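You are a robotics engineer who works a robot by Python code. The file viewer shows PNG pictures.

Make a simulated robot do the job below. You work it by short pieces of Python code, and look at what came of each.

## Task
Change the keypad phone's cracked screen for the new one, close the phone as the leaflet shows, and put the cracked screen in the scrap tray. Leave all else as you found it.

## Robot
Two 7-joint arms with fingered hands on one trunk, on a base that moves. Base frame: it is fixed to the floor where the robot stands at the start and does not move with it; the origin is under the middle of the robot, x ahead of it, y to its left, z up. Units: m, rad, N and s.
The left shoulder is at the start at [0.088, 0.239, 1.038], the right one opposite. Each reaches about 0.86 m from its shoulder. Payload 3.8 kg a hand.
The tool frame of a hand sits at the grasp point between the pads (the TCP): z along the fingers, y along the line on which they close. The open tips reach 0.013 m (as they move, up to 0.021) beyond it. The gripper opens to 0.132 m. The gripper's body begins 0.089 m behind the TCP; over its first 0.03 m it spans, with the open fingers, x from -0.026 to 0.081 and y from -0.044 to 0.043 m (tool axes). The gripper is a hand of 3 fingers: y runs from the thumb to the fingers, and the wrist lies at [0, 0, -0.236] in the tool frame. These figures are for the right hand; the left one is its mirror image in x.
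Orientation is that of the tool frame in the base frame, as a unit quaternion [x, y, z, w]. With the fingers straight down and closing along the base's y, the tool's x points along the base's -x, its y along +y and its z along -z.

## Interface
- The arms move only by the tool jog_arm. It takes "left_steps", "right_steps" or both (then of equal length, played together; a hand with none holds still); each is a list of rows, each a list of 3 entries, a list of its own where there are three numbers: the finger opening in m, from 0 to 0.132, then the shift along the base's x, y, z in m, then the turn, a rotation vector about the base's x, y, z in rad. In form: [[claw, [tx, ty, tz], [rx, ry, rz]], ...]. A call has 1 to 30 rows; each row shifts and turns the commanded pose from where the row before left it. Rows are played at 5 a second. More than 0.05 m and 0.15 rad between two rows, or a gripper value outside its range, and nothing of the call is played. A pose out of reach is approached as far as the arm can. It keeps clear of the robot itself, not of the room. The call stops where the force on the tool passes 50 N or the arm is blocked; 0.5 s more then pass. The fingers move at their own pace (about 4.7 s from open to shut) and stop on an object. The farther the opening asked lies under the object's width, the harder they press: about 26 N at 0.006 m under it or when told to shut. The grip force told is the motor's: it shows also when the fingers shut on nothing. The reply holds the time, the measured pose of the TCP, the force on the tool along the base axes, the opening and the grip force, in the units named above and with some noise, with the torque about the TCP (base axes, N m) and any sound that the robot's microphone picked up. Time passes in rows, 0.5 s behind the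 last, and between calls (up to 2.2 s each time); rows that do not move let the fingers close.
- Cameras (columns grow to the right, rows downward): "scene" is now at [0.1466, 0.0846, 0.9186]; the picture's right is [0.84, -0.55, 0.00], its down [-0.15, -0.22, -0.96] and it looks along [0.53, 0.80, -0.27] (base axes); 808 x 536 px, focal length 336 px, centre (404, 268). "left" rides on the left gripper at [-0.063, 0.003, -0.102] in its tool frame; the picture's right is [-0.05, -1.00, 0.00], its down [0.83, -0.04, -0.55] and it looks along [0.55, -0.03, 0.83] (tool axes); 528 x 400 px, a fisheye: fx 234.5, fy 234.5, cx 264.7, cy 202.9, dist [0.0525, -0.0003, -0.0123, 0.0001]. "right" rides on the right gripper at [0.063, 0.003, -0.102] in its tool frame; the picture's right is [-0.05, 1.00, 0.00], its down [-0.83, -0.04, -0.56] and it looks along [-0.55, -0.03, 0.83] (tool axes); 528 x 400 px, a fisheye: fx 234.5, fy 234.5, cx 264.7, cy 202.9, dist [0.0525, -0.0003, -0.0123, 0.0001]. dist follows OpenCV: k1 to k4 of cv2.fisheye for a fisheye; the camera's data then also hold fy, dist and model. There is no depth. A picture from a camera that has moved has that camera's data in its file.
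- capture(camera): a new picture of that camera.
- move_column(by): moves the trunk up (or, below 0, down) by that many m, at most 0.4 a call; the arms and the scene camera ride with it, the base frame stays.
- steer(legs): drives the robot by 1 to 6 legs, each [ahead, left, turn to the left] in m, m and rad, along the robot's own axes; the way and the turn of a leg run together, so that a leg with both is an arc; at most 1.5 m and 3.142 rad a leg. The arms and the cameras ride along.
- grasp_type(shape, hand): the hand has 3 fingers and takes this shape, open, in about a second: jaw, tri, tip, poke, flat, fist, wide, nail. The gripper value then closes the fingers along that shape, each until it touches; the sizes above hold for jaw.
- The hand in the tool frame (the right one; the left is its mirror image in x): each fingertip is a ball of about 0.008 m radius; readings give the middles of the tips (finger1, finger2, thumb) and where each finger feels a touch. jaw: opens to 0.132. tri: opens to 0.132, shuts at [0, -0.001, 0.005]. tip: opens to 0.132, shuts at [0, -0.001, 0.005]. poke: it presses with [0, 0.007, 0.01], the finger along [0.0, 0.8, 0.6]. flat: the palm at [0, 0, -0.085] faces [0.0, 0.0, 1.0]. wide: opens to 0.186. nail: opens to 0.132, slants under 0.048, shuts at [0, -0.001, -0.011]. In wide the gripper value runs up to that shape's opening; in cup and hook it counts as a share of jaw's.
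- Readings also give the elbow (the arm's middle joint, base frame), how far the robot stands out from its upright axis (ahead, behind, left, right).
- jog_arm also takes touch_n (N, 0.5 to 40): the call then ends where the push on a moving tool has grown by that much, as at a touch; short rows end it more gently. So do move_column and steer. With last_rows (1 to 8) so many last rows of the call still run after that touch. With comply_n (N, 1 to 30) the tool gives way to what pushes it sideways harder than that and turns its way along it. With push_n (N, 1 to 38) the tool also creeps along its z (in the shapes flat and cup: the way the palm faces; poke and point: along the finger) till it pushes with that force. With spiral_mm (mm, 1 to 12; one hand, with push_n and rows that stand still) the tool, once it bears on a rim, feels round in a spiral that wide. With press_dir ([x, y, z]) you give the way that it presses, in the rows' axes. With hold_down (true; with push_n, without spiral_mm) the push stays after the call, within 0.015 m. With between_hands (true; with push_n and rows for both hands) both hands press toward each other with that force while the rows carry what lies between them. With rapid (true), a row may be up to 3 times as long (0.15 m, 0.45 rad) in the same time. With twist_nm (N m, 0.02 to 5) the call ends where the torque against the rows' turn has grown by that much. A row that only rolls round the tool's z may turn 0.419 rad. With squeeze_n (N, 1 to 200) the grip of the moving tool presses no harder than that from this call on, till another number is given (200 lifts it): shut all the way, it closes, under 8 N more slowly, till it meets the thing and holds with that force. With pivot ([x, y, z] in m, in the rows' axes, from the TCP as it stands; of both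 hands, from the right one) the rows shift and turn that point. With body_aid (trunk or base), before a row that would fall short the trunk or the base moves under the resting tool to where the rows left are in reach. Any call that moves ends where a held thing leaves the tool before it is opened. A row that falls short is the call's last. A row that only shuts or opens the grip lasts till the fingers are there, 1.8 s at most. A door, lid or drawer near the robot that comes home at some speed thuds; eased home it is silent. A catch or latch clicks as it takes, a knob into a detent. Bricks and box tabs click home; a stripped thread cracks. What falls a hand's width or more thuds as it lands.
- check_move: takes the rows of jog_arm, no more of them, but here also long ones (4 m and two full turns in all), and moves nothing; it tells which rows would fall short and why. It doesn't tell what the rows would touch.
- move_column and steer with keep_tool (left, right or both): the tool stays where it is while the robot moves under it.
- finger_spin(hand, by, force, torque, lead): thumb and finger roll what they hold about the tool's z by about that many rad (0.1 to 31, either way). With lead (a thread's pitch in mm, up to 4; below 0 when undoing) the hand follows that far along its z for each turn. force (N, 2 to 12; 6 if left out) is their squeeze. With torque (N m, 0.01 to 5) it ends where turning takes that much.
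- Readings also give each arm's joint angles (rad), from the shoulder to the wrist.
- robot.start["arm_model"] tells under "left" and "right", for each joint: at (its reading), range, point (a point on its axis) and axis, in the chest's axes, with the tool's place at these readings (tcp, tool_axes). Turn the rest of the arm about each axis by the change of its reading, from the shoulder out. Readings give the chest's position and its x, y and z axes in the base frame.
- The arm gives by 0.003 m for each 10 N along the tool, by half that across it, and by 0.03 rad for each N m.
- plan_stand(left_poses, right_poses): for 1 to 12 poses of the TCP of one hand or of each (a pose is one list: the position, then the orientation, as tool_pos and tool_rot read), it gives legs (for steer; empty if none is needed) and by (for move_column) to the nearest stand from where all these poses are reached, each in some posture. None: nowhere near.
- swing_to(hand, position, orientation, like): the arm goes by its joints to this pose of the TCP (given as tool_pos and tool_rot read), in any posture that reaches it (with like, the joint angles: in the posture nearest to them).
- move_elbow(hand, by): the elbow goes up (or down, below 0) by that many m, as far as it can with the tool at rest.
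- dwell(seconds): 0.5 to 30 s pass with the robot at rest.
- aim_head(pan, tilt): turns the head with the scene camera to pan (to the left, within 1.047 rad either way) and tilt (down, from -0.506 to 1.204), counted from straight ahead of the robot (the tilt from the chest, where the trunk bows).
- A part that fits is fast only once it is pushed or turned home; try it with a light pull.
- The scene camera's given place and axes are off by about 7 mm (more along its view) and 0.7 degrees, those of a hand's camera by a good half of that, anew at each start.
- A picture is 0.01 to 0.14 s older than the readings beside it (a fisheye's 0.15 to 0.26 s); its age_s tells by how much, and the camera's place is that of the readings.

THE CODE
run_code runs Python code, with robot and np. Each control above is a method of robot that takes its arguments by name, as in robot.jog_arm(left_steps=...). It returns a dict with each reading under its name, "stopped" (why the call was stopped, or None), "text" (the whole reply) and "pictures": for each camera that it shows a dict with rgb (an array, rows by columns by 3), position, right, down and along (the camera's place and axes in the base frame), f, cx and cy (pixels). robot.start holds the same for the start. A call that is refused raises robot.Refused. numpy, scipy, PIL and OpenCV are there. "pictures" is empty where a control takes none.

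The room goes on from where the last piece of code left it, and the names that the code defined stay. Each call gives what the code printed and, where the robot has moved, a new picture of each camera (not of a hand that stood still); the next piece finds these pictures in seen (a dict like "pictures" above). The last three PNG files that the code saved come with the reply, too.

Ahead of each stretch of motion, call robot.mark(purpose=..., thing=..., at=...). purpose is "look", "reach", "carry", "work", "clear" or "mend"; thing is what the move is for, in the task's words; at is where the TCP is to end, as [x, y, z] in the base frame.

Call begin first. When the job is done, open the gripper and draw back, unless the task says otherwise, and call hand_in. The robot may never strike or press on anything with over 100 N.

Request:
begin()

```text
The code runs in /workdir/runs/start0.
time_s: 0.0
left_tool_pos: [0.3128, 0.4633, 0.9893]
left_tool_rot: [0.001, 1.0, 0.0, 0.0]
left_wrist_force: [-0.5, -0.8, 0.6]
left_torque: [0.04, 0.0, 0.03]
left_finger_gap: 0.1317
left_gripper_force: 0.1
left_shape: jaw
left_fingertips: [[-0.0118, 0.0741, 0.0048], [0.012, 0.0744, 0.0044], [0.0001, -0.0748, 0.0043]]
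left_joint angles: [1.241, 2.555, -0.777, 2.065, -0.834, 1.401, -1.491]
left_elbow: [0.0161, 0.4638, 1.2565]
right_tool_pos: [0.3693, 0.0431, 1.044]
right_tool_rot: [0.002, 1.0, 0.001, 0.0]
right_wrist_force: [0.3, 0.6, -0.3]
right_torque: [0.01, -0.01, 0.0]
right_finger_gap: 0.1317
right_gripper_force: 0.1
right_shape: jaw
right_fingertips: [[0.0126, 0.0738, 0.0048], [-0.0122, 0.0739, 0.0049], [-0.0001, -0.0746, 0.0037]]
right_joint angles: [2.353, 0.602, -0.963, 1.726, 1.965, -1.915, 0.206]
right_elbow: [0.3987, -0.2302, 1.1672]
trunk travel left (down, up): [-0.347, 0.135]
robot x, y, heading: [0.0018, -0.0001, -0.002]
stands out: [0.465, 0.28, 0.548, 0.308]
chest position: [0.0473, 0.0005, 1.0467]
chest axes: [[0.8718, 0.0, -0.4899], [0.0, 1.0, 0.0], [0.4899, 0.0, 0.8718]]
head pan, tilt: [0.988, 0.269]
at 0 s; pictures: scene, right, left
```

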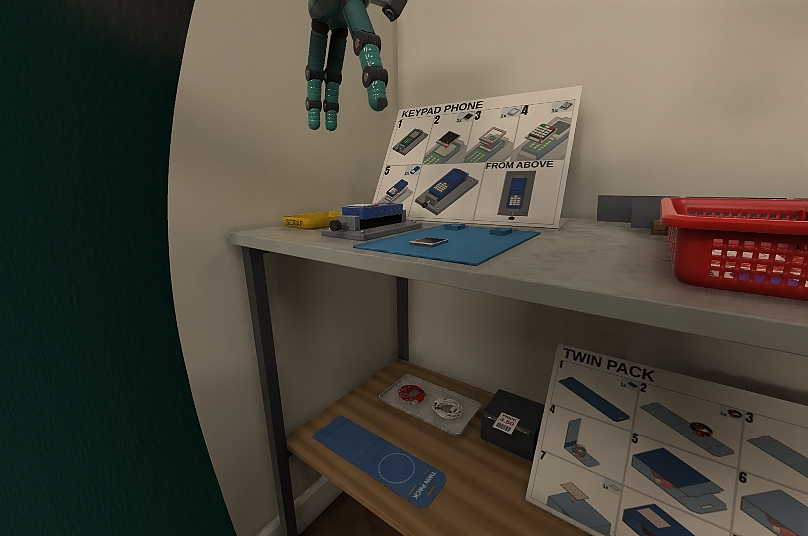

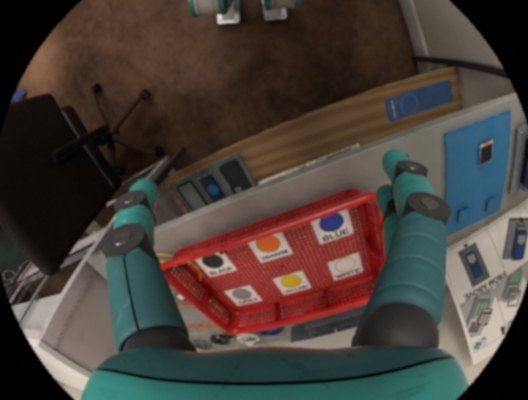

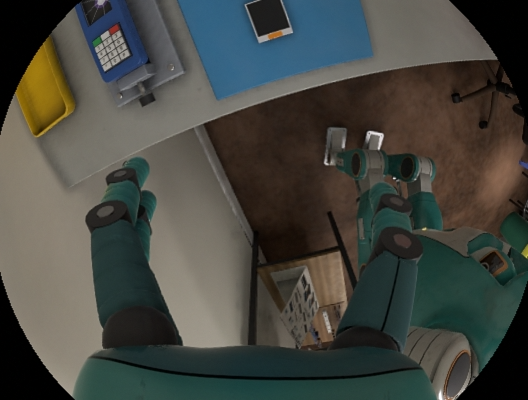

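```python
from PIL import Image
import cv2, os
print(robot.start.keys())
for k,v in robot.start['pictures'].items():
    print(k,{a:(b if a!='rgb' else b.shape) for a,b in v.items()})
print(robot.start['arm_model'])
def crop(p,box,s,name):
    im=Image.fromarray(p['rgb'] if isinstance(p,dict) else p).crop(box)
    im=im.resize((int(im.width*s),int(im.height*s)),Image.BICUBIC); im.save(name)
r=robot.capture(camera='scene')
print(r.keys())
sc=r['pictures']['scene']
crop(sc,(360,80,600,240),6,'a.png')
crop(sc,(260,180,560,280),5,'b.png')
crop(robot.start['pictures']['left'],(0,0,320,160),4,'c.png')
```

```text
dict_keys(['stopped', 'text', 'time_s', 'left_tool_pos', 'left_tool_rot', 'left_wrist_force', 'left_torque', 'left_finger_gap', 'left_gripper_force', 'left_shape', 'left_fingertips', 'left_joint angles', 'left_elbow', 'right_tool_pos', 'right_tool_rot', 'right_wrist_force', 'right_torque', 'right_finger_gap', 'right_gripper_force', 'right_shape', 'right_fingertips', 'right_joint angles', 'right_elbow', 'trunk travel left (down, up)', 'robot x, y, heading', 'stands out', 'chest position', 'chest axes', 'head pan, tilt', 'pictures', 'arm_model'])
scene {'position': array([0.1466, 0.0846, 0.9186]), 'right': array([ 0.8351, -0.5501,  0.    ]), 'down': array([-0.1466, -0.2225, -0.9639]), 'along': array([ 0.5303,  0.8049, -0.2664]), 'f': 336.5, 'cx': 404.0, 'cy': 268.0, 'age_s': 0.018, 'rgb': (536, 808, 3)}
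right {'position': array([0.3058, 0.0471, 1.1452]), 'right': array([0.0557, 0.9985, 0.0014]), 'down': array([ 0.8305, -0.0471,  0.5551]), 'along': array([ 0.5543, -0.0297, -0.8317]), 'f': 234.5, 'cx': 264.7, 'cy': 202.9, 'fy': 234.5, 'dist': array([ 0.0525, -0.0003, -0.0123,  0.0001]), 'model': 'fisheye', 'age_s': 0.175, 'rgb': (400, 528, 3)}
left {'position': array([0.3767, 0.467 , 1.092 ]), 'right': array([ 5.170e-02, -9.986e-01, -8.000e-04]), 'down': array([-0.8312, -0.0434,  0.5544]), 'along': array([-0.5537, -0.028 , -0.8323]), 'f': 234.5, 'cx': 264.7, 'cy': 202.9, 'fy': 234.5, 'dist': array([ 0.0525, -0.0003, -0.0123,  0.0001]), 'model': 'fisheye', 'age_s': 0.24, 'rgb': (400, 528, 3)}
{'left': {'at': [1.24093, 2.55534, -0.7765, 2.0642, -0.83427, 1.40098, -1.49051], 'range': [[-1.15192, 2.96706], [-0.40143, 2.56563], [-2.56563, 2.56563], [0.03491, 2.51327], [-2.86234, 2.86234], [-2.00713, 2.00713], [-3.00197, 3.00197]], 'point': [[0.02, 0.1739, 0.0], [0.0393, 0.2388, 0.0132], [-0.0186, 0.3046, 0.0542], [-0.1315, 0.4661, 0.1681], [-0.0473, 0.4801, 0.2195], [0.1428, 0.4642, 0.2871], [0.1698, 0.4642, 0.2391]], 'axis': [[0.0, -0.9553, -0.2955], [0.324, -0.2796, 0.9038], [0.5982, -0.6795, -0.4247], [0.2958, 0.6798, -0.6711], [-0.9392, 0.0789, -0.3341], [0.0696, 0.9968, 0.0395], [-0.4901, -0.0003, 0.8717]], 'slides': [False, False, False, False, False, False, False], 'tcp': [0.2587, 0.4642, 0.081], 'tool_axes': [[-0.8717, -0.0001, -0.4901], [-0.0002, 1.0, 0.0002], [0.4901, 0.0003, -0.8717]]}, 'right': {'at': [2.35323, 0.60214, -0.96412, 1.72665, 1.96559, -1.9148, 0.2056], 'range': [[-1.15192, 2.96706], [-0.40143, 2.56563], [-2.56563, 2.56563], [0.03491, 2.51327], [-2.86234, 2.86234], [-2.00713, 2.00713], [-3.00197, 3.00197]], 'point': [[0.02, -0.1739, 0.0], [0.0345, -0.2326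, 0.0332], [0.0999, -0.2409, 0.1039], [0.246, -0.233, 0.2783], [0.2332, -0.1435, 0.3204], [0.1662, 0.0431, 0.3612], [0.1932, 0.0431, 0.3133]], 'axis': [[0.0, -0.9553, 0.2955], [0.7051, -0.2096, -0.6775], [0.677, -0.0854, 0.731], [-0.6996, -0.3832, 0.6031], [-0.3309, 0.9218, 0.2019], [0.8537, 0.2012, 0.4804], [0.4902, 0.001, -0.8716]], 'slides': [False, False, False, False, False, False, False], 'tcp': [0.2821, 0.0433, 0.1552], 'tool_axes': [[-0.8716, 0.003, -0.4902], [0.0021, 1.0, 0.0023], [0.4902, 0.001, -0.8716]]}}
dict_keys(['stopped', 'text', 'taken', 'pictures'])
at 0 s; pictures: a.png, b.png, c.png
```

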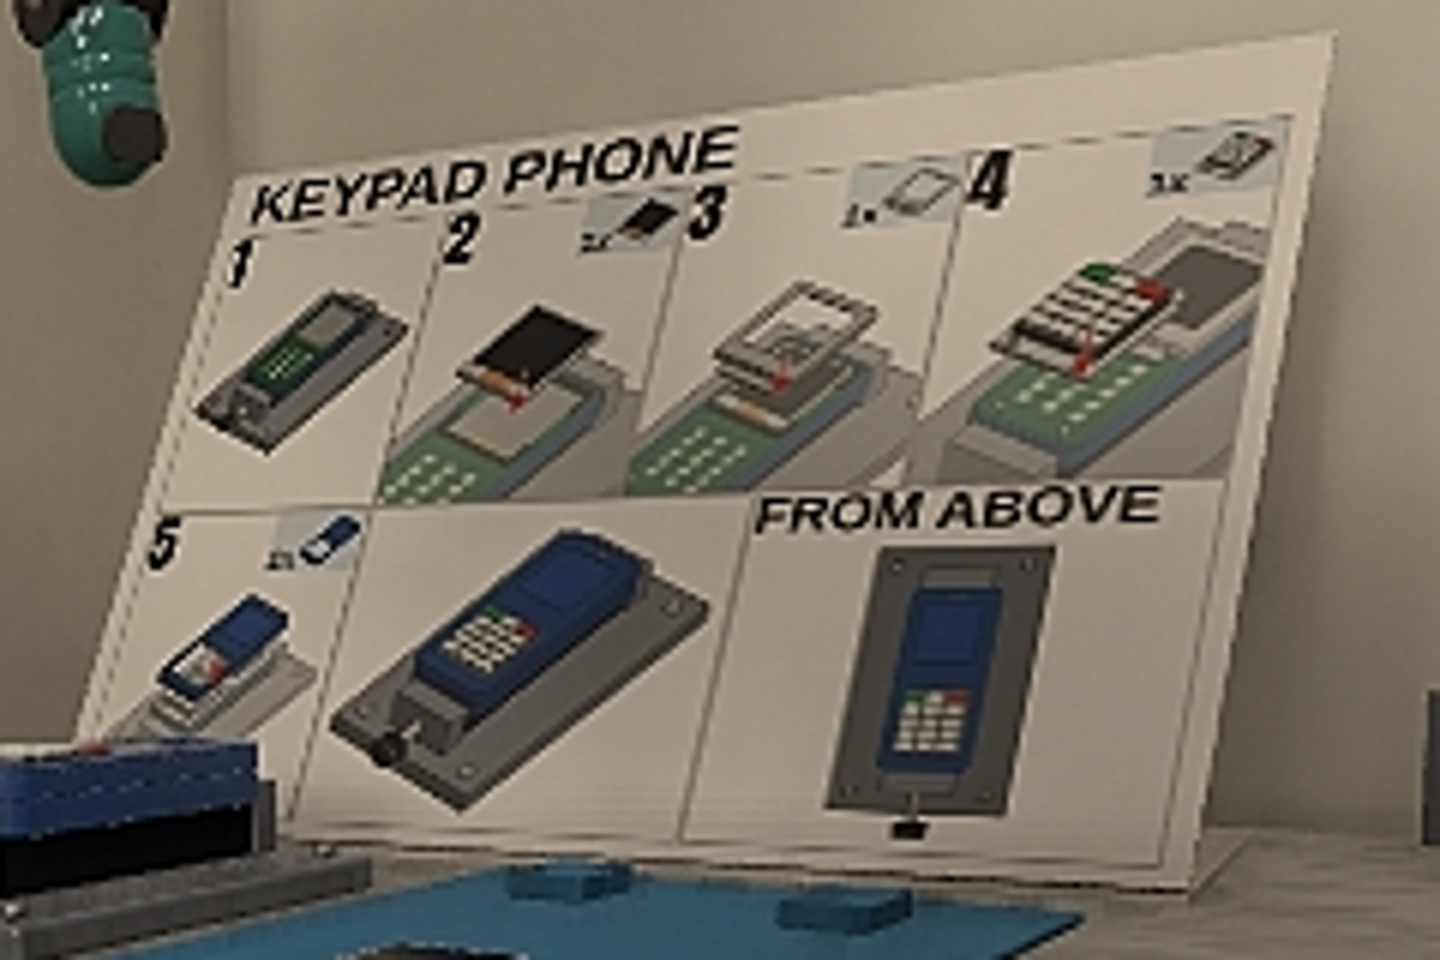

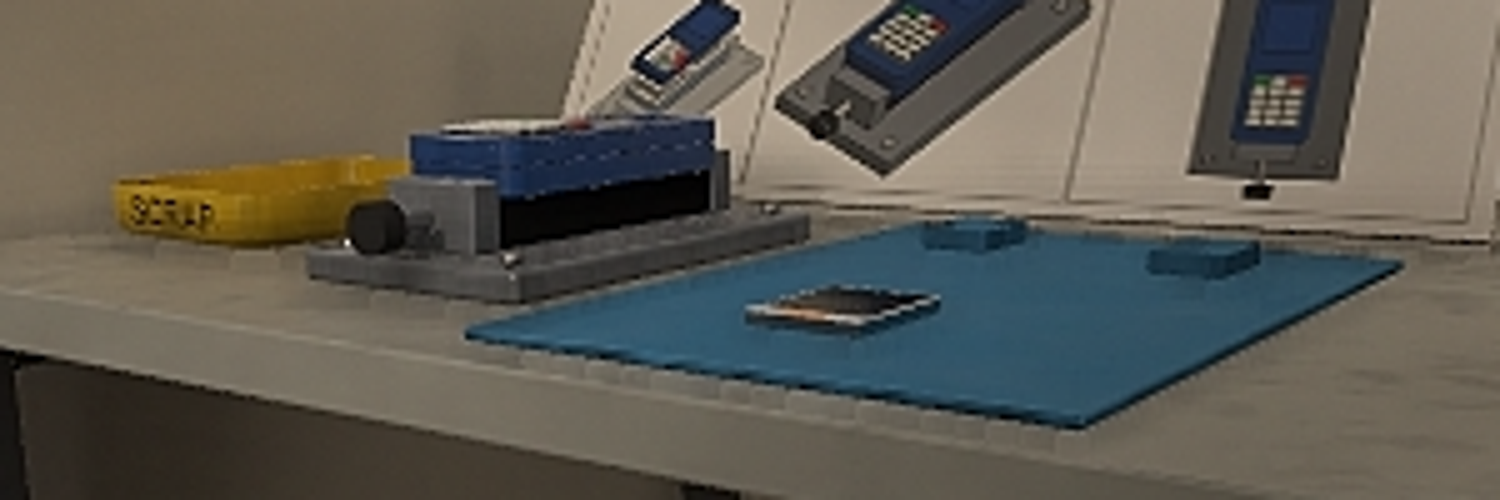

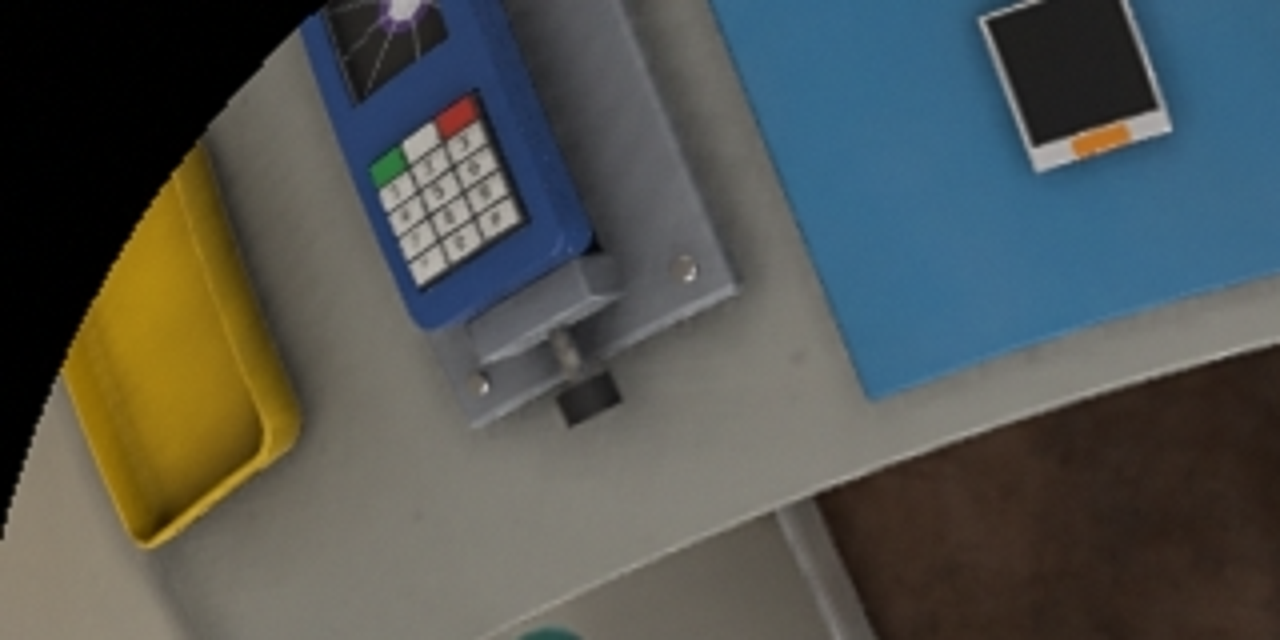

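```python
from scipy.spatial.transform import Rotation as Rot
def camR(p): 
    M=np.stack([p['right'],p['down'],p['along']],1)
    u,s,vt=np.linalg.svd(M); return u@vt
def ray(p,uv):
    u,v=uv
    if p.get('model')=='fisheye':
        x=(u-p['cx'])/p['f']; y=(v-p['cy'])/p['fy']; td=np.hypot(x,y); k=p['dist']; t=td
        for i in range(20):
            f=t*(1+k[0]*t**2+k[1]*t**4+k[2]*t**6+k[3]*t**8)-td
            t-=f/(1+3*k[0]*t**2+5*k[1]*t**4+7*k[2]*t**6+9*k[3]*t**8)
        d=np.array([np.sin(t)*x/td,np.sin(t)*y/td,np.cos(t)]) if td>1e-9 else np.array([0,0,1.])
    else:
        d=np.array([(u-p['cx'])/p['f'],(v-p['cy'])/p['f'],1.]); d/=np.linalg.norm(d)
    return camR(p)@d
def proj(p,X):
    X=np.atleast_2d(X); c=(X-p['position'])@camR(p)
    if p.get('model')=='fisheye':
        r=np.hypot(c[:,0],c[:,1])+1e-12; t=np.arctan2(r,c[:,2]); k=p['dist']
        td=t*(1+k[0]*t**2+k[1]*t**4+k[2]*t**6+k[3]*t**8)
        return np.stack([p['cx']+p['f']*td*c[:,0]/r,p['cy']+p['fy']*td*c[:,1]/r],1)
    return np.stack([p['cx']+p['f']*c[:,0]/c[:,2],p['cy']+p['f']*c[:,1]/c[:,2]],1)
def onz(p,uv,z):
    d=ray(p,uv); return p['position']+d*(z-p['position'][2])/d[2]
def tri(obs):
    A=np.zeros((3,3)); b=np.zeros(3)
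    for p,uv in obs:
        d=ray(p,uv); M=np.eye(3)-np.outer(d,d); A+=M; b+=M@p['position']
    X=np.linalg.solve(A,b)
    return X,[np.round(proj(p,X)[0]-uv,1) for p,uv in obs]
def cap(cam,n=8):
    ps=[robot.capture(camera=cam)['pictures'][cam] for i in range(n)]
    p=dict(ps[-1]); p['f32']=np.mean([q['rgb'].astype(np.float32) for q in ps],0); p['rgb']=np.clip(p['f32']+.5,0,255).astype(np.uint8)
    for k in ['position','right','down','along']: p[k]=np.mean([q[k] for q in ps],0)
    return p
np.set_printoptions(precision=4,suppress=True,linewidth=160)
S0=cap('scene'); L0=cap('left'); R0=cap('right')
print(S0['position'],L0['position'],R0['position'])
print('mat FL',tri([(S0,(260+466/5-.5,180+334/5-.5)),(L0,(873/4-.5,400/4-.5))]))
print('mat FR',tri([(S0,(260+1085/5-.5,180+425/5-.5)),(L0,(373,56)),(R0,(444,133))]))
print('table corner',tri([(S0,(228,233)),(L0,(71,187))]))
print('screw',tri([(S0,(260+511/5-.5,180+259/5-.5)),(L0,(685/4-.5,268/4-.5))]))
print('screen FL',tri([(S0,(260+747/5-.5,180+312/5-.5)),(L0,(1036/4-.5,172/4-.5))]))
print('screen FR',tri([(S0,(260+862/5-.5,180+323/5-.5)),(L0,(1171/4-.5,129/4-.5))]))
crop(S0,(360,80,600,240),6,'a.png')
crop(R0,(400,80,528,380),4,'b.png')
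crop(L0,(0,0,528,400),3,'c.png')
```

```text
[0.1466 0.0846 0.9186] [0.3767 0.467  1.092 ] [0.3058 0.0471 1.1452]
mat FL (array([0.3385, 0.5157, 0.8226]), [array([-3.3, -0.6]), array([ 1.9, -3.6])])
mat FR (array([0.4025, 0.3417, 0.8213]), [array([-6.6,  2.7]), array([ 4.6, -1.2]), array([0.1, 1.9])])
table corner (array([0.2121, 0.7802, 0.817 ]), [array([-1.5, -1. ]), array([ 0.5, -1.7])])
screw (array([0.3778, 0.565 , 0.8335]), [array([-2.8, -0.5]), array([ 1.9, -3.6])])
screen FL (array([0.4028, 0.4715, 0.828 ]), [array([-4.1,  0.2]), array([ 3.3, -4.4])])
screen FR (array([0.4166, 0.4373, 0.8284]), [array([-4.4,  0.7]), array([ 3.9, -4.2])])
at 0 s; pictures: a.png, b.png, c.png
```

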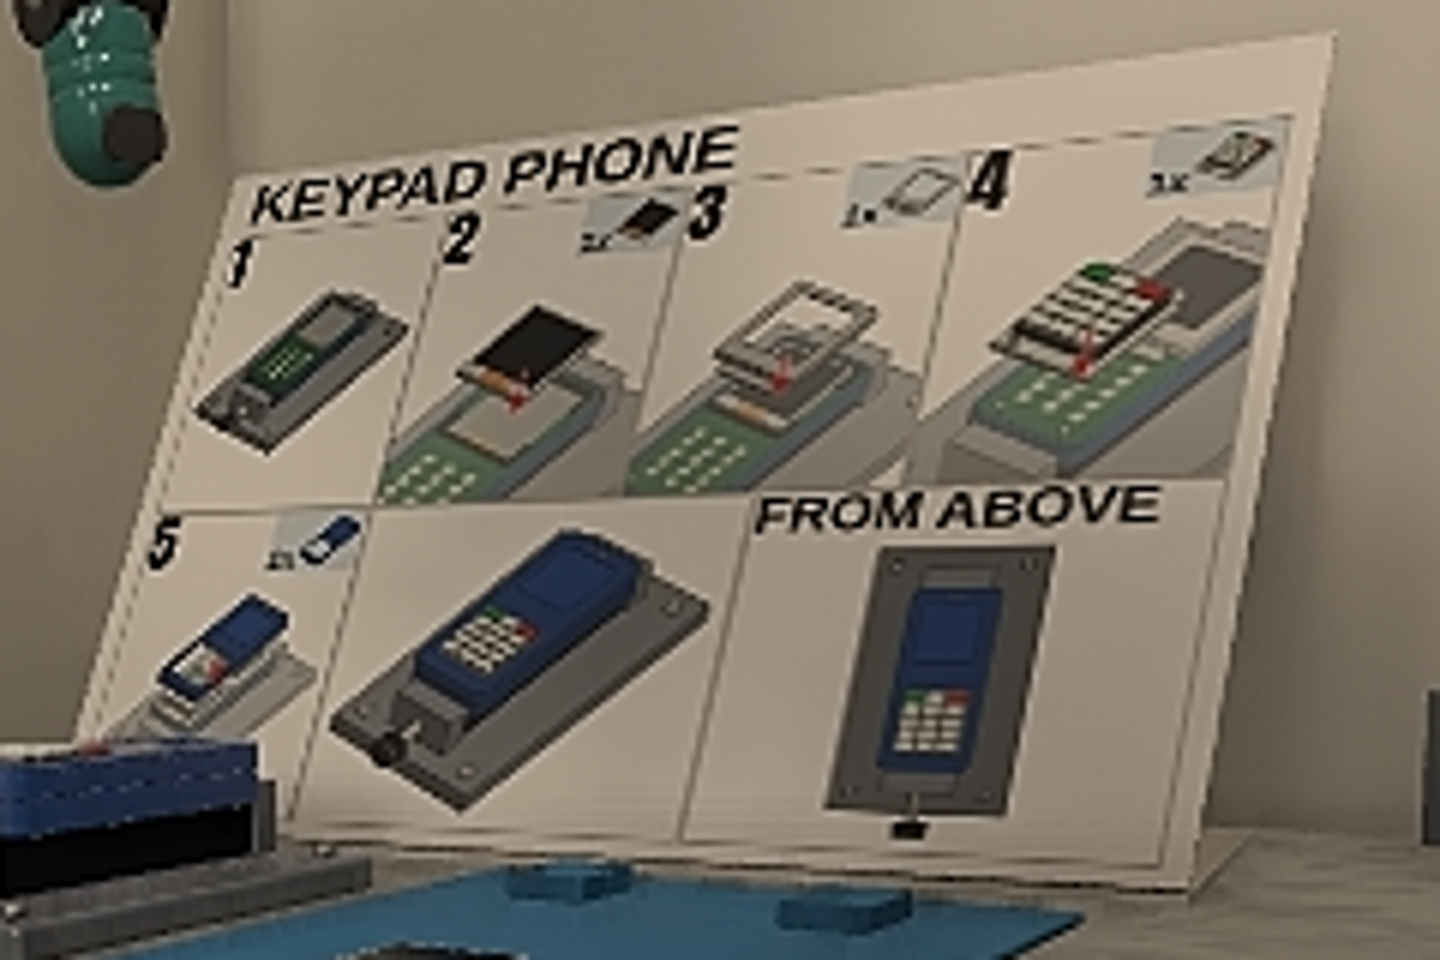

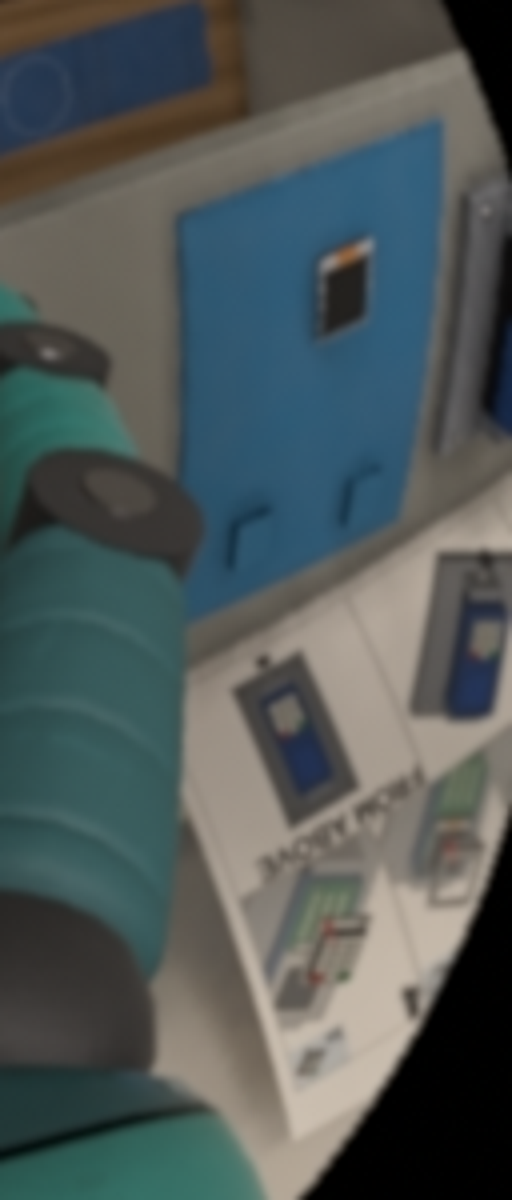

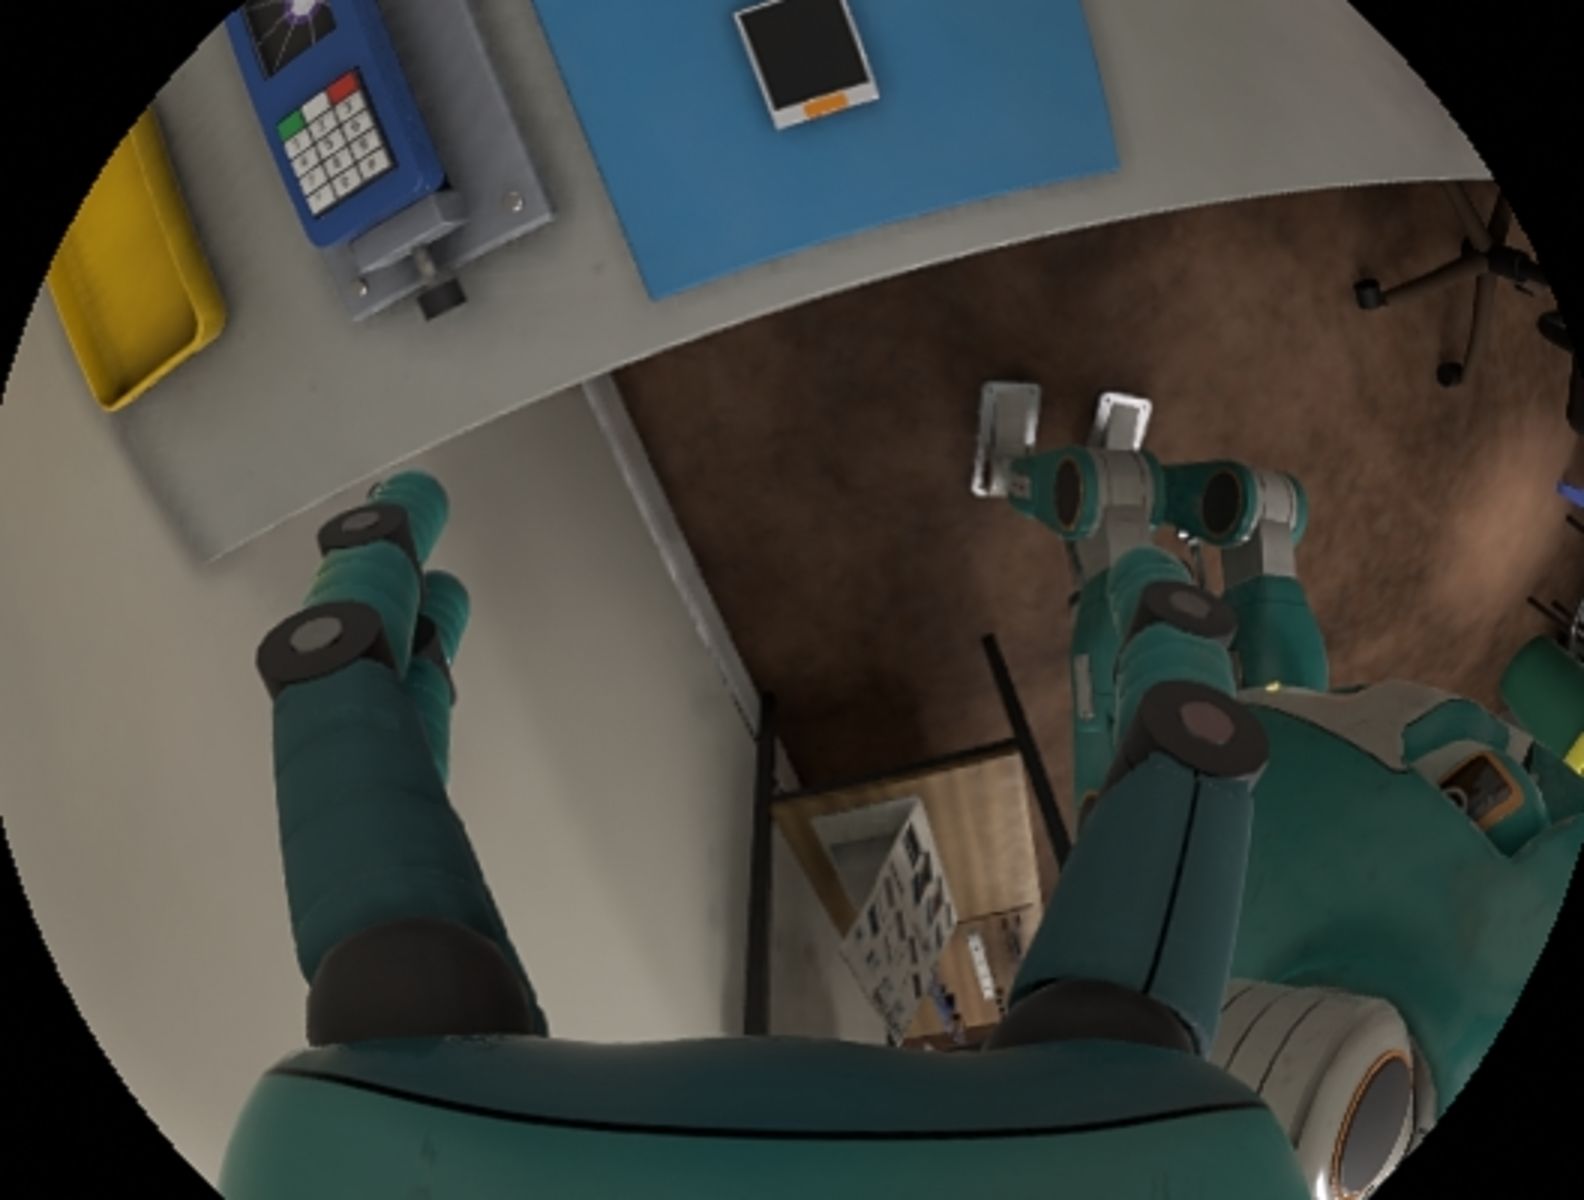

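```python
def ortho(p,c,z,yaw,w,h,res,name=None,grid=0.05,gain=1.0):
    # image up = direction yaw, image right = to the right of it
    a=np.array([np.cos(yaw),np.sin(yaw),0]); l=np.array([-np.sin(yaw),np.cos(yaw),0])
    W=int(round(w/res)); H=int(round(h/res))
    uu,vv=np.meshgrid((np.arange(W)-W/2+.5)*res,(np.arange(H)-H/2+.5)*res)
    X=np.array([c[0],c[1],z])+(-vv[...,None])*a+(-uu[...,None])*l
    q=proj(p,X.reshape(-1,3)).reshape(H,W,2).astype(np.float32)
    src=p.get('f32',p['rgb'].astype(np.float32))
    im=cv2.remap(src,q[...,0],q[...,1],cv2.INTER_CUBIC)
    behind=((X-p['position'])@p['along'])<0.0
    im[behind]=0
    raw=im.copy()
    im=np.clip(im*gain,0,255).astype(np.uint8)
    if grid:
        ov=im.copy()
        n=int(max(w,h)/grid/2)+1
        for i in range(-n,n+1):
            x=int(round(W/2-.5+i*grid/res)); y=int(round(H/2-.5+i*grid/res))
            cv2.line(ov,(x,0),(x,H),(255,255,0) if i else (255,0,0),1); cv2.line(ov,(0,y),(W,y),(255,255,0) if i else (255,0,0),1)
        im=cv2.addWeighted(im,.7,ov,.3,0)
        for i in range(-n,n+1):
            x=int(round(W/2-.5+i*grid/res)); y=int(round(H/2-.5+i*grid/res))
            cv2.putText(im,'%d'%round(-i*grid*1000),(x+2,12),0,.4,(255,255,0)); cv2.putText(im,'%d'%round(-i*grid*1000),(2,y-2),0,.4,(255,255,0))
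    if name: Image.fromarray(im).save(name)
    return im
e=[onz(L0,np.array(uv)/3,0.82) for uv in [(213,560),(610,370),(1000,245),(1490,180)]]
print(np.array(e)); d=e[0]-e[-1]; print(np.degrees(np.arctan2(-d[0],d[1])))
ortho(L0,(0.3,0.4),0.82,np.radians(20),1.2,0.9,0.001,'a.png')
ortho(R0,(0.3,0.4),0.82,np.radians(20),1.2,0.9,0.001,'b.png')
ortho(L0,(0.0,0.0),0.0,np.radians(20),2.6,2.6,0.0025,'c.png',grid=0.2,gain=1.5)
for nm,uv in [('leaf BR',(360+1190/6,80+895/6)),('mat BR',(260+1400/5,180+262/5)),('mat BL',(260+895/5,180+225/5))]:
    print(nm,onz(S0,uv,0.82))
print(tri([(S0,(360+1335/6,80+33/6)),(R0,(400+292/4,80+1138/4))]))
print(tri([(S0,(260+895/5,180+225/5)),(R0,(400+400/4,80+520/4))]))
```

```text
[[0.2112 0.7792 0.82  ]
 [0.3053 0.5365 0.82  ]
 [0.3628 0.3895 0.82  ]
 [0.458  0.1396 0.82  ]]
21.09975607249048
leaf BR [0.7376 0.452  0.82  ]
mat BR [0.6762 0.448  0.82  ]
mat BL [0.5843 0.6188 0.82  ]
(array([0.8123, 0.4878, 1.0823]), [array([-1.2, -0.7]), array([-1.,  0.])])
(array([0.5746, 0.6096, 0.8229]), [array([-0.8, -0.5]), array([-0.7,  0.2])])
at 0 s; pictures: a.png, b.png, c.png
```

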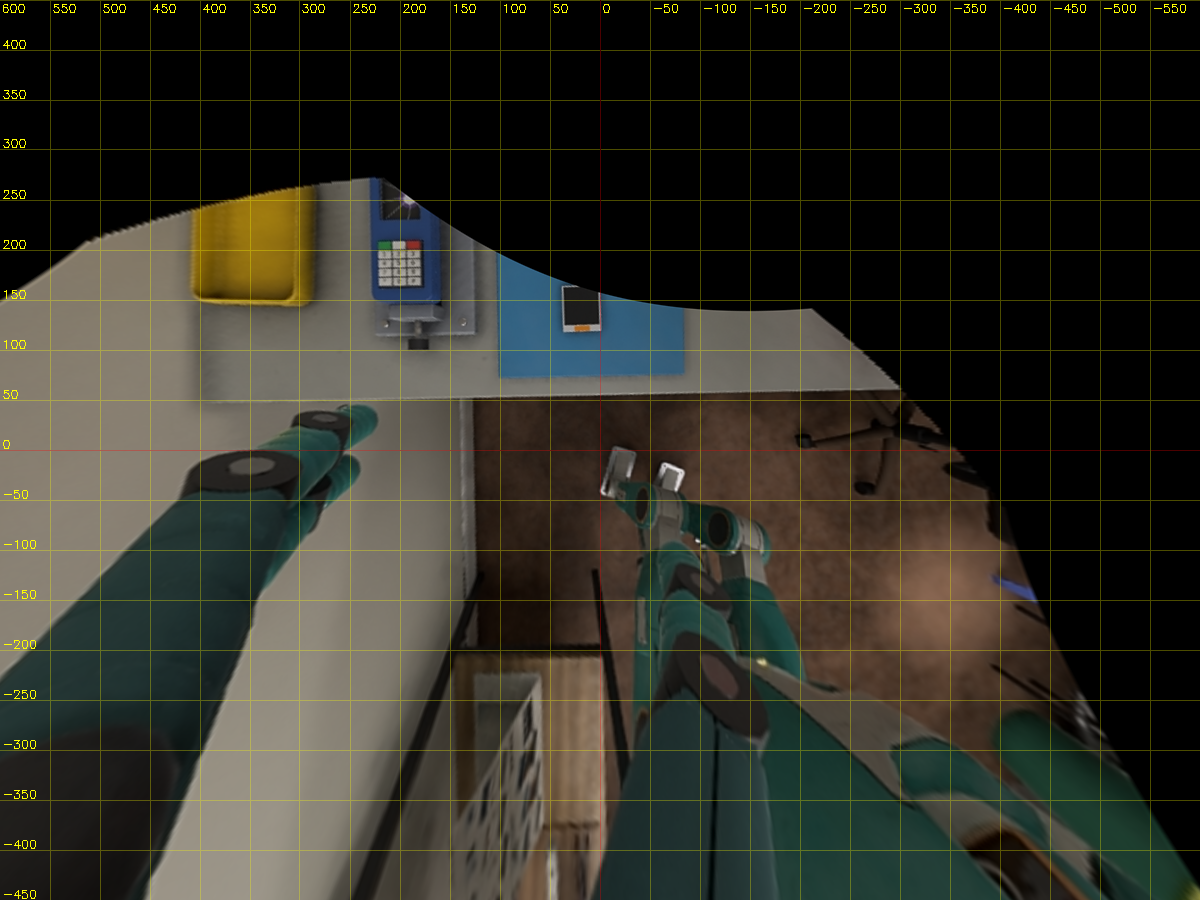

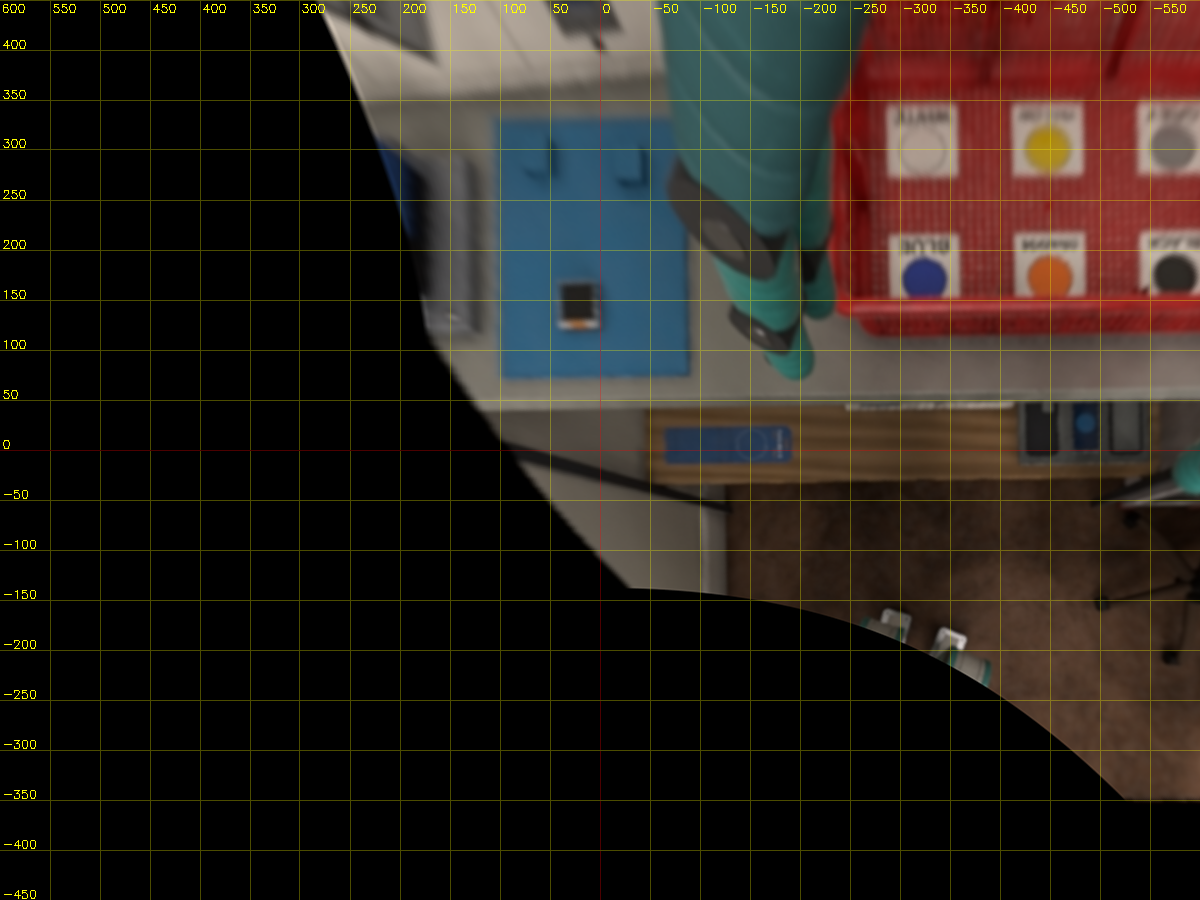

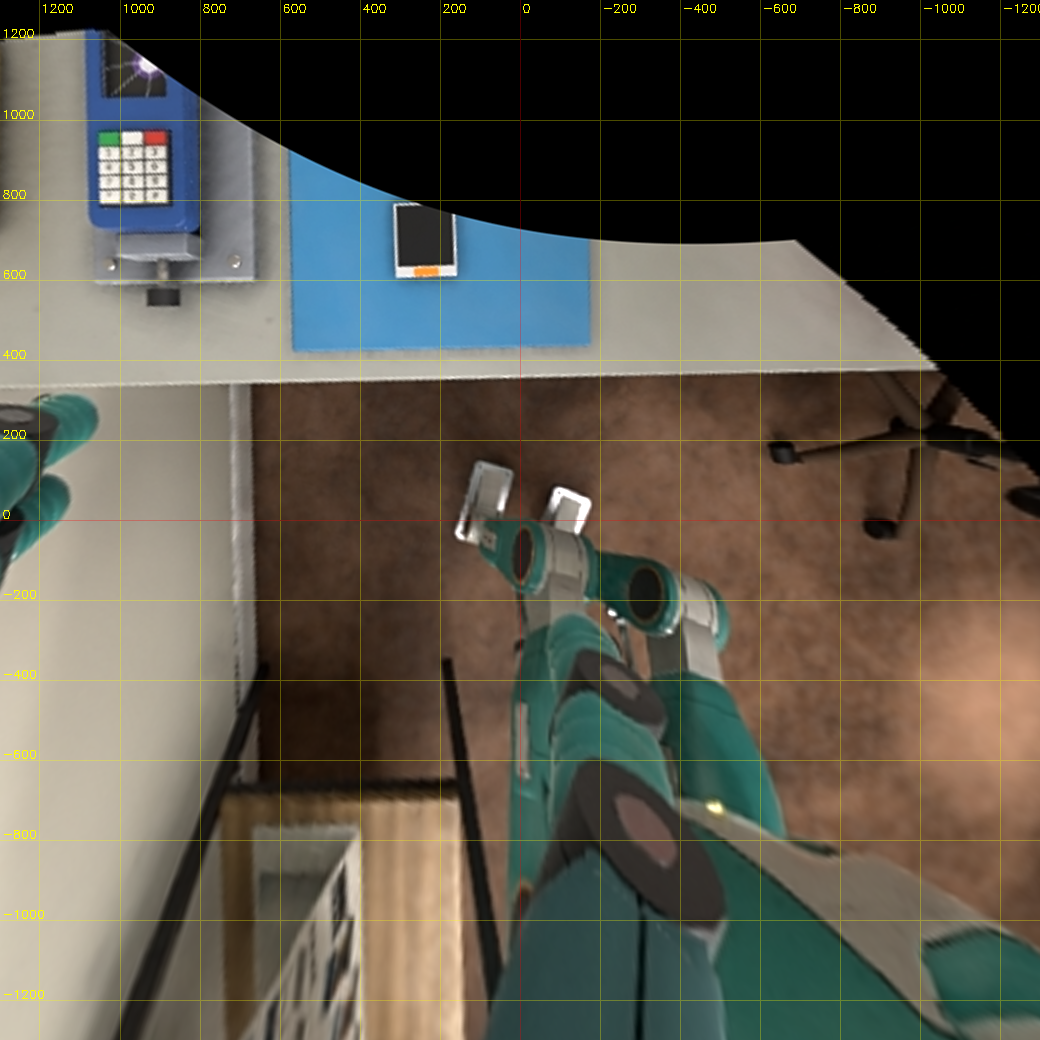

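```python
YAW=np.radians(20.7)
def axes(yaw): return np.array([np.cos(yaw),np.sin(yaw),0]),np.array([-np.sin(yaw),np.cos(yaw),0])
A_,L_=axes(YAW); Z_=np.array([0,0,1.])
def W(a,l,z): return a*A_+l*L_+z*Z_
def T(X): X=np.asarray(X); return np.stack([X@A_,X@L_,X[...,2]],-1)
Rdown=Rot.from_quat([0,1,0,0])
def Ry(yaw): return Rot.from_rotvec([0,0,yaw])*Rdown
AM=robot.start['arm_model']
def fk(side,q):
    m=AM[side]; R=np.eye(3); t=np.zeros(3); pts=[]; axs=[]
    for i in range(7):
        p=np.array(m['point'][i]); ax=np.array(m['axis'][i]); ax/=np.linalg.norm(ax)
        pts.append(R@p+t); axs.append(R@ax)
        Ri=Rot.from_rotvec(ax*(q[i]-m['at'][i])).as_matrix()
        t=t+R@(p-Ri@p); R=R@Ri
    return R@np.array(m['tcp'])+t, R@np.array(m['tool_axes']).T, np.array(pts), np.array(axs)
s=robot.start
Cp=np.array(s['chest position']); CR=np.array(s['chest axes']).T
for side in ['left','right']:
    p,R,pts,_=fk(side,s[side+'_joint angles']); print(CR@p+Cp, (CR@R).round(2)); print(pts@CR.T+Cp)
poses={'phoneK':W(.59,.445,.86),'phoneS':W(.66,.445,.86),'phoneUp':W(.66,.445,.96),'tray':W(.62,.60,.84),'blk1':W(.71,.335,.83),'blk2':W(.71,.24,.83),'new':W(.565,.29,.83)}
q=list(Ry(YAW).as_quat())
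print(robot.plan_stand(left_poses=[list(v)+q for v in poses.values()])['text'])
for k,v in poses.items():
    print(k,robot.check_move(left_steps=[[0.1,list(v-np.array(s['left_tool_pos'])),[0,0,YAW]]])['text'])
```

```text
[0.3123 0.4645 0.9902] [[-1.  0. -0.]
 [ 0.  1. -0.]
 [ 0. -0. -1.]]
[[0.0647 0.1744 1.0369]
 [0.088  0.2393 1.039 ]
 [0.0577 0.3051 1.103 ]
 [0.0151 0.4667 1.2576]
 [0.1137 0.4806 1.2611]
 [0.3125 0.4646 1.2267]
 [0.3124 0.4646 1.1716]]
[0.3694 0.0439 1.0441] [[-1.  0.  0.]
 [ 0.  1.  0.]
 [-0.  0. -1.]]
[[ 0.0647 -0.1734  1.0369]
 [ 0.0936 -0.2321  1.0587]
 [ 0.1853 -0.2404  1.0883]
 [ 0.3981 -0.2325  1.1688]
 [ 0.4076 -0.143   1.2118]
 [ 0.3692  0.0435  1.2805]
 [ 0.3693  0.0435  1.2255]]
legs: [[0.075, 0.075, 0.0]]
by: 0.0
phoneK every row is in reach
left fingertips at the last pose, as now bent (base frame): [[0.379, 0.699, 0.856], [0.357, 0.691, 0.856], [0.421, 0.556, 0.857]]
phoneS every row is in reach
left fingertips at the last pose, as now bent (base frame): [[0.445, 0.724, 0.856], [0.422, 0.716, 0.856], [0.486, 0.58, 0.857]]
phoneUp every row is in reach
left fingertips at the last pose, as now bent (base frame): [[0.445, 0.724, 0.956], [0.422, 0.716, 0.956], [0.486, 0.58, 0.957]]
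tray every row is in reach
left fingertips at the last pose, as now bent (base frame): [[0.353, 0.855, 0.836], [0.33, 0.846, 0.836], [0.394, 0.711, 0.837]]
blk1 every row is in reach
left fingertips at the last pose, as now bent (base frame): [[0.531, 0.639, 0.826], [0.508, 0.63, 0.826], [0.572, 0.495, 0.827]]
blk2 every row is in reach
left fingertips at the last pose, as now bent (base frame): [[0.564, 0.55, 0.826], [0.542, 0.541, 0.826], [0.605, 0.406, 0.827]]
new every row is in reach
left fingertips at the last pose, as now bent (base frame): [[0.411, 0.545, 0.826], [0.388, 0.537, 0.826], [0.452, 0.402, 0.827]]
at 0 s; pictures: scene
```

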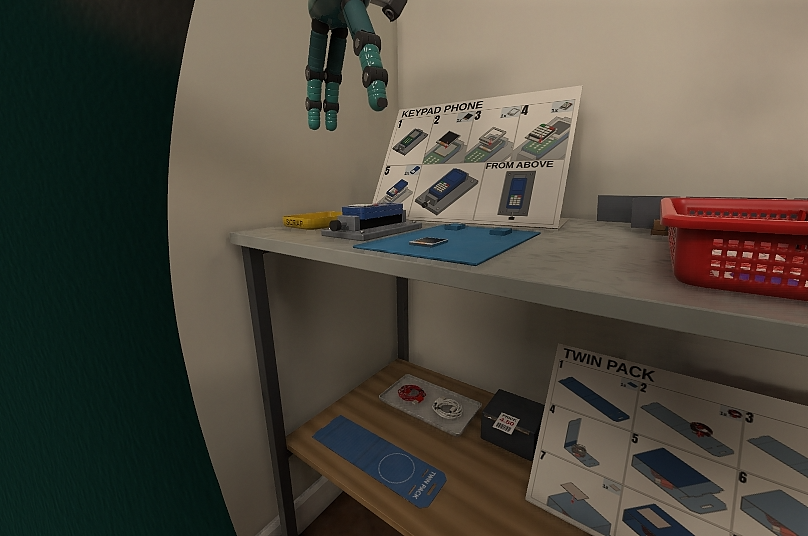

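```python
def ik(side,q0,pc,Rc,it=60):
    q=np.array(q0,float); rg=np.array(AM[side]['range'])
    for i in range(it):
        p,R,pts,axs=fk(side,q)
        e=np.r_[pc-p,0.3*Rot.from_matrix(Rc@R.T).as_rotvec()]
        if np.linalg.norm(e)<1e-5: break
        J=np.r_[np.cross(axs,p-pts).T,0.3*axs.T]
        dq=J.T@np.linalg.solve(J@J.T+1e-4*np.eye(6),e)
        dq*=min(1,0.1/np.abs(dq).max())
        q=np.clip(q+dq,rg[:,0],rg[:,1])
    return q,np.linalg.norm(e),pts
rg=np.array(AM['left']['range'])
for st in [(0,0,0,0),(0.1,0.14,0,0),(0.12,0.14,0.2,0),(0.14,0.14,0.36,0),(0.14,0.14,0.2,0.06)]:
    Rb=Rot.from_rotvec([0,0,st[2]]).as_matrix(); pit=0.512*(1-st[3]/0.135)
    cp=Rb@Cp+[st[0],st[1],st[3]]; cr=Rb@Rot.from_rotvec([0,pit,0]).as_matrix()
    print(st,'hand',T(Rb@np.array(s['left_tool_pos'])+[st[0],st[1],st[3]]),'elbow',T(Rb@np.array(s['left_elbow'])+[st[0],st[1],st[3]]),'right',T(Rb@np.array(s['right_tool_pos'])+[st[0],st[1],st[3]]),'cam',T(cp+cr@[0.149,0.084,-0.063]))
    for k,v in poses.items():
        qq,er,pts=ik('left',s['left_joint angles'],cr.T@(v-cp),cr.T@Ry(YAW).as_matrix())
        print('  ',k,qq.round(2),round(er,4),'margin',np.minimum(qq-rg[:,0],rg[:,1]-qq).min().round(2),'elbow',T(cr@pts[3]+cp).round(2))
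```

```text
(0, 0, 0, 0) hand [0.4564 0.3228 0.9893] elbow [0.179  0.4282 1.2565] right [ 0.3607 -0.0902  1.044 ] cam [0.1668 0.0273 0.9188]
   phoneK [ 1.03  2.1  -0.93  1.48 -1.05  1.27 -1.44] 0.0 margin 0.46 elbow [0.3  0.46 1.17]
   phoneS [ 1.09  1.77 -0.63  1.11 -1.38  1.58 -1.47] 0.0 margin 0.43 elbow [0.36 0.45 1.09]
   phoneUp [ 1.29  1.67 -0.34  0.98 -1.7   1.96 -1.52] 0.0 margin 0.05 elbow [0.38 0.43 1.09]
   tray [ 1.22  1.77 -1.09  0.59 -1.13  1.5  -2.03] 0.0 margin 0.51 elbow [0.36 0.45 1.08]
   blk1 [ 1.29  1.44 -0.52  1.09 -1.72  1.72 -1.27] 0.0 margin 0.29 elbow [0.42 0.39 1.03]
   blk2 [ 1.37  1.3  -0.51  1.21 -1.81  1.8  -1.05] 0.0 margin 0.21 elbow [0.44 0.36 1.01]
   new [ 0.83  1.98 -0.51  1.87 -1.27  1.28 -0.87] 0.0 margin 0.59 elbow [0.33 0.45 1.14]
(0.1, 0.14, 0, 0) hand [0.5994 0.4184 0.9893] elbow [0.322  0.5238 1.2565] right [0.5037 0.0054 1.044 ] cam [0.3098 0.1229 0.9188]
   phoneK [ 1.1   2.51 -1.07  2.23 -1.02  0.96 -1.14] 0.0 margin 0.06 elbow [0.35 0.53 1.25]
   phoneS [ 1.    2.31 -0.89  1.98 -1.04  1.09 -1.13] 0.0 margin 0.26 elbow [0.4  0.54 1.22]
   phoneUp [ 1.04  2.42 -0.74  1.87 -0.88  1.33 -1.21] 0.0 margin 0.15 elbow [0.38 0.53 1.25]
   tray [ 1.24  2.4  -1.44  1.76 -0.94  1.02 -1.66] 0.0 margin 0.17 elbow [0.36 0.55 1.22]
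   blk1 [ 0.86  1.72 -0.31  1.9  -1.46  1.54 -0.68] 0.0 margin 0.47 elbow [0.5  0.55 1.07]
   blk2 [-0.22  2.49  0.4   1.81 -0.92  0.95 -0.72] 0.0 margin 0.08 elbow [0.53 0.41 1.22]
   new [ 0.63  2.25 -0.29  2.45 -1.24  0.99 -0.38] 0.0 margin 0.06 elbow [0.45 0.52 1.22]
(0.12, 0.14, 0.2, 0) hand [0.5449 0.4956 0.9893] elbow [0.2521 0.5437 1.2565] right [0.5332 0.0718 1.044 ] cam [0.3197 0.1485 0.9188]
   phoneK [ 0.92  2.25 -0.63  2.18 -1.12  1.12 -0.98] 0.0 margin 0.32 elbow [0.35 0.57 1.22]
   phoneS [ 0.83  1.86 -0.3   1.91 -1.34  1.49 -0.92] 0.0 margin 0.52 elbow [0.41 0.6  1.11]
   phoneUp [ 0.53  2.18  0.02  1.78 -1.01  1.48 -1.07] 0.0 margin 0.39 elbow [0.39 0.56 1.21]
   tray [ 1.08  2.2  -1.04  1.75 -1.06  1.13 -1.51] 0.0 margin 0.37 elbow [0.34 0.59 1.19]
   blk1 [-0.3   2.54  0.45  1.71 -0.87  0.96 -0.96] 0.0 margin 0.03 elbow [0.49 0.46 1.22]
   blk2 [-0.6   2.57  0.95  1.67 -1.08  1.12 -0.66] 0.0098 margin 0.0 elbow [0.52 0.45 1.18]
   new [ 0.04  2.46  0.32  2.32 -1.12  0.86 -0.46] 0.0 margin 0.11 elbow [0.44 0.49 1.25]
(0.14, 0.14, 0.36, 0) hand [0.4938 0.5444 0.9893] elbow [0.1971 0.5453 1.2565] right [0.5498 0.1241 1.044 ] cam [0.3269 0.1658 0.9188]
   phoneK [ 0.87  1.72 -0.2   2.12 -1.4   1.62 -0.8 ] 0.0 margin 0.39 elbow [0.36 0.63 1.08]
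   phoneS [ 1.18  1.46 -0.38  1.87 -1.57  1.83 -0.88] 0.0 margin 0.18 elbow [0.42 0.61 1.02]
   phoneUp [ 0.12  2.43  0.31  1.68 -0.81  1.31 -1.22] 0.0 margin 0.13 elbow [0.38 0.53 1.25]
   tray [ 0.97  1.95 -0.65  1.7  -1.26  1.34 -1.4 ] 0.0 margin 0.61 elbow [0.33 0.62 1.14]
   blk1 [-0.61  2.57  0.93  1.61 -1.06  1.13 -0.89] 0.0089 margin 0.0 elbow [0.48 0.49 1.18]
   blk2 [-0.71  2.57  1.14  1.6  -1.12  1.17 -0.67] 0.0856 margin 0.0 elbow [0.48 0.49 1.17]
   new [-0.18  2.57  0.61  2.24 -1.1   0.88 -0.49] 0.0001 margin 0.0 elbow [0.43 0.49 1.25]
(0.14, 0.14, 0.2, 0.06) hand [0.5636 0.4885 1.0493] elbow [0.2708 0.5367 1.3165] right [0.5519 0.0647 1.104 ] cam [0.3644 0.1372 1.0044]
   phoneK [ 0.82  2.06 -0.86  2.25 -1.38  1.07 -0.87] 0.0 margin 0.26 elbow [0.37 0.59 1.24]
   phoneS [ 0.83  1.81 -0.72  2.   -1.43  1.3  -0.9 ] 0.0 margin 0.51 elbow [0.42 0.6  1.17]
   phoneUp [ 0.81  1.88 -0.43  1.95 -1.27  1.53 -0.94] 0.0 margin 0.47 elbow [0.4 0.6 1.2]
   tray [ 0.97  2.07 -1.25  1.79 -1.19  1.   -1.47] 0.0 margin 0.5 elbow [0.36 0.6  1.23]
   blk1 [ 0.98  1.32 -0.66  1.9  -1.71  1.62 -0.65] 0.0 margin 0.39 elbow [0.51 0.55 1.06]
   blk2 [ 1.12  1.06 -0.72  1.89 -1.81  1.75 -0.46] 0.0 margin 0.26 elbow [0.55 0.49 1.02]
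   new [ 0.82  1.39 -0.6   2.45 -1.72  1.62 -0.21] 0.0 margin 0.06 elbow [0.48 0.58 1.06]
at 0 s; pictures: none, as the robot has not moved
```

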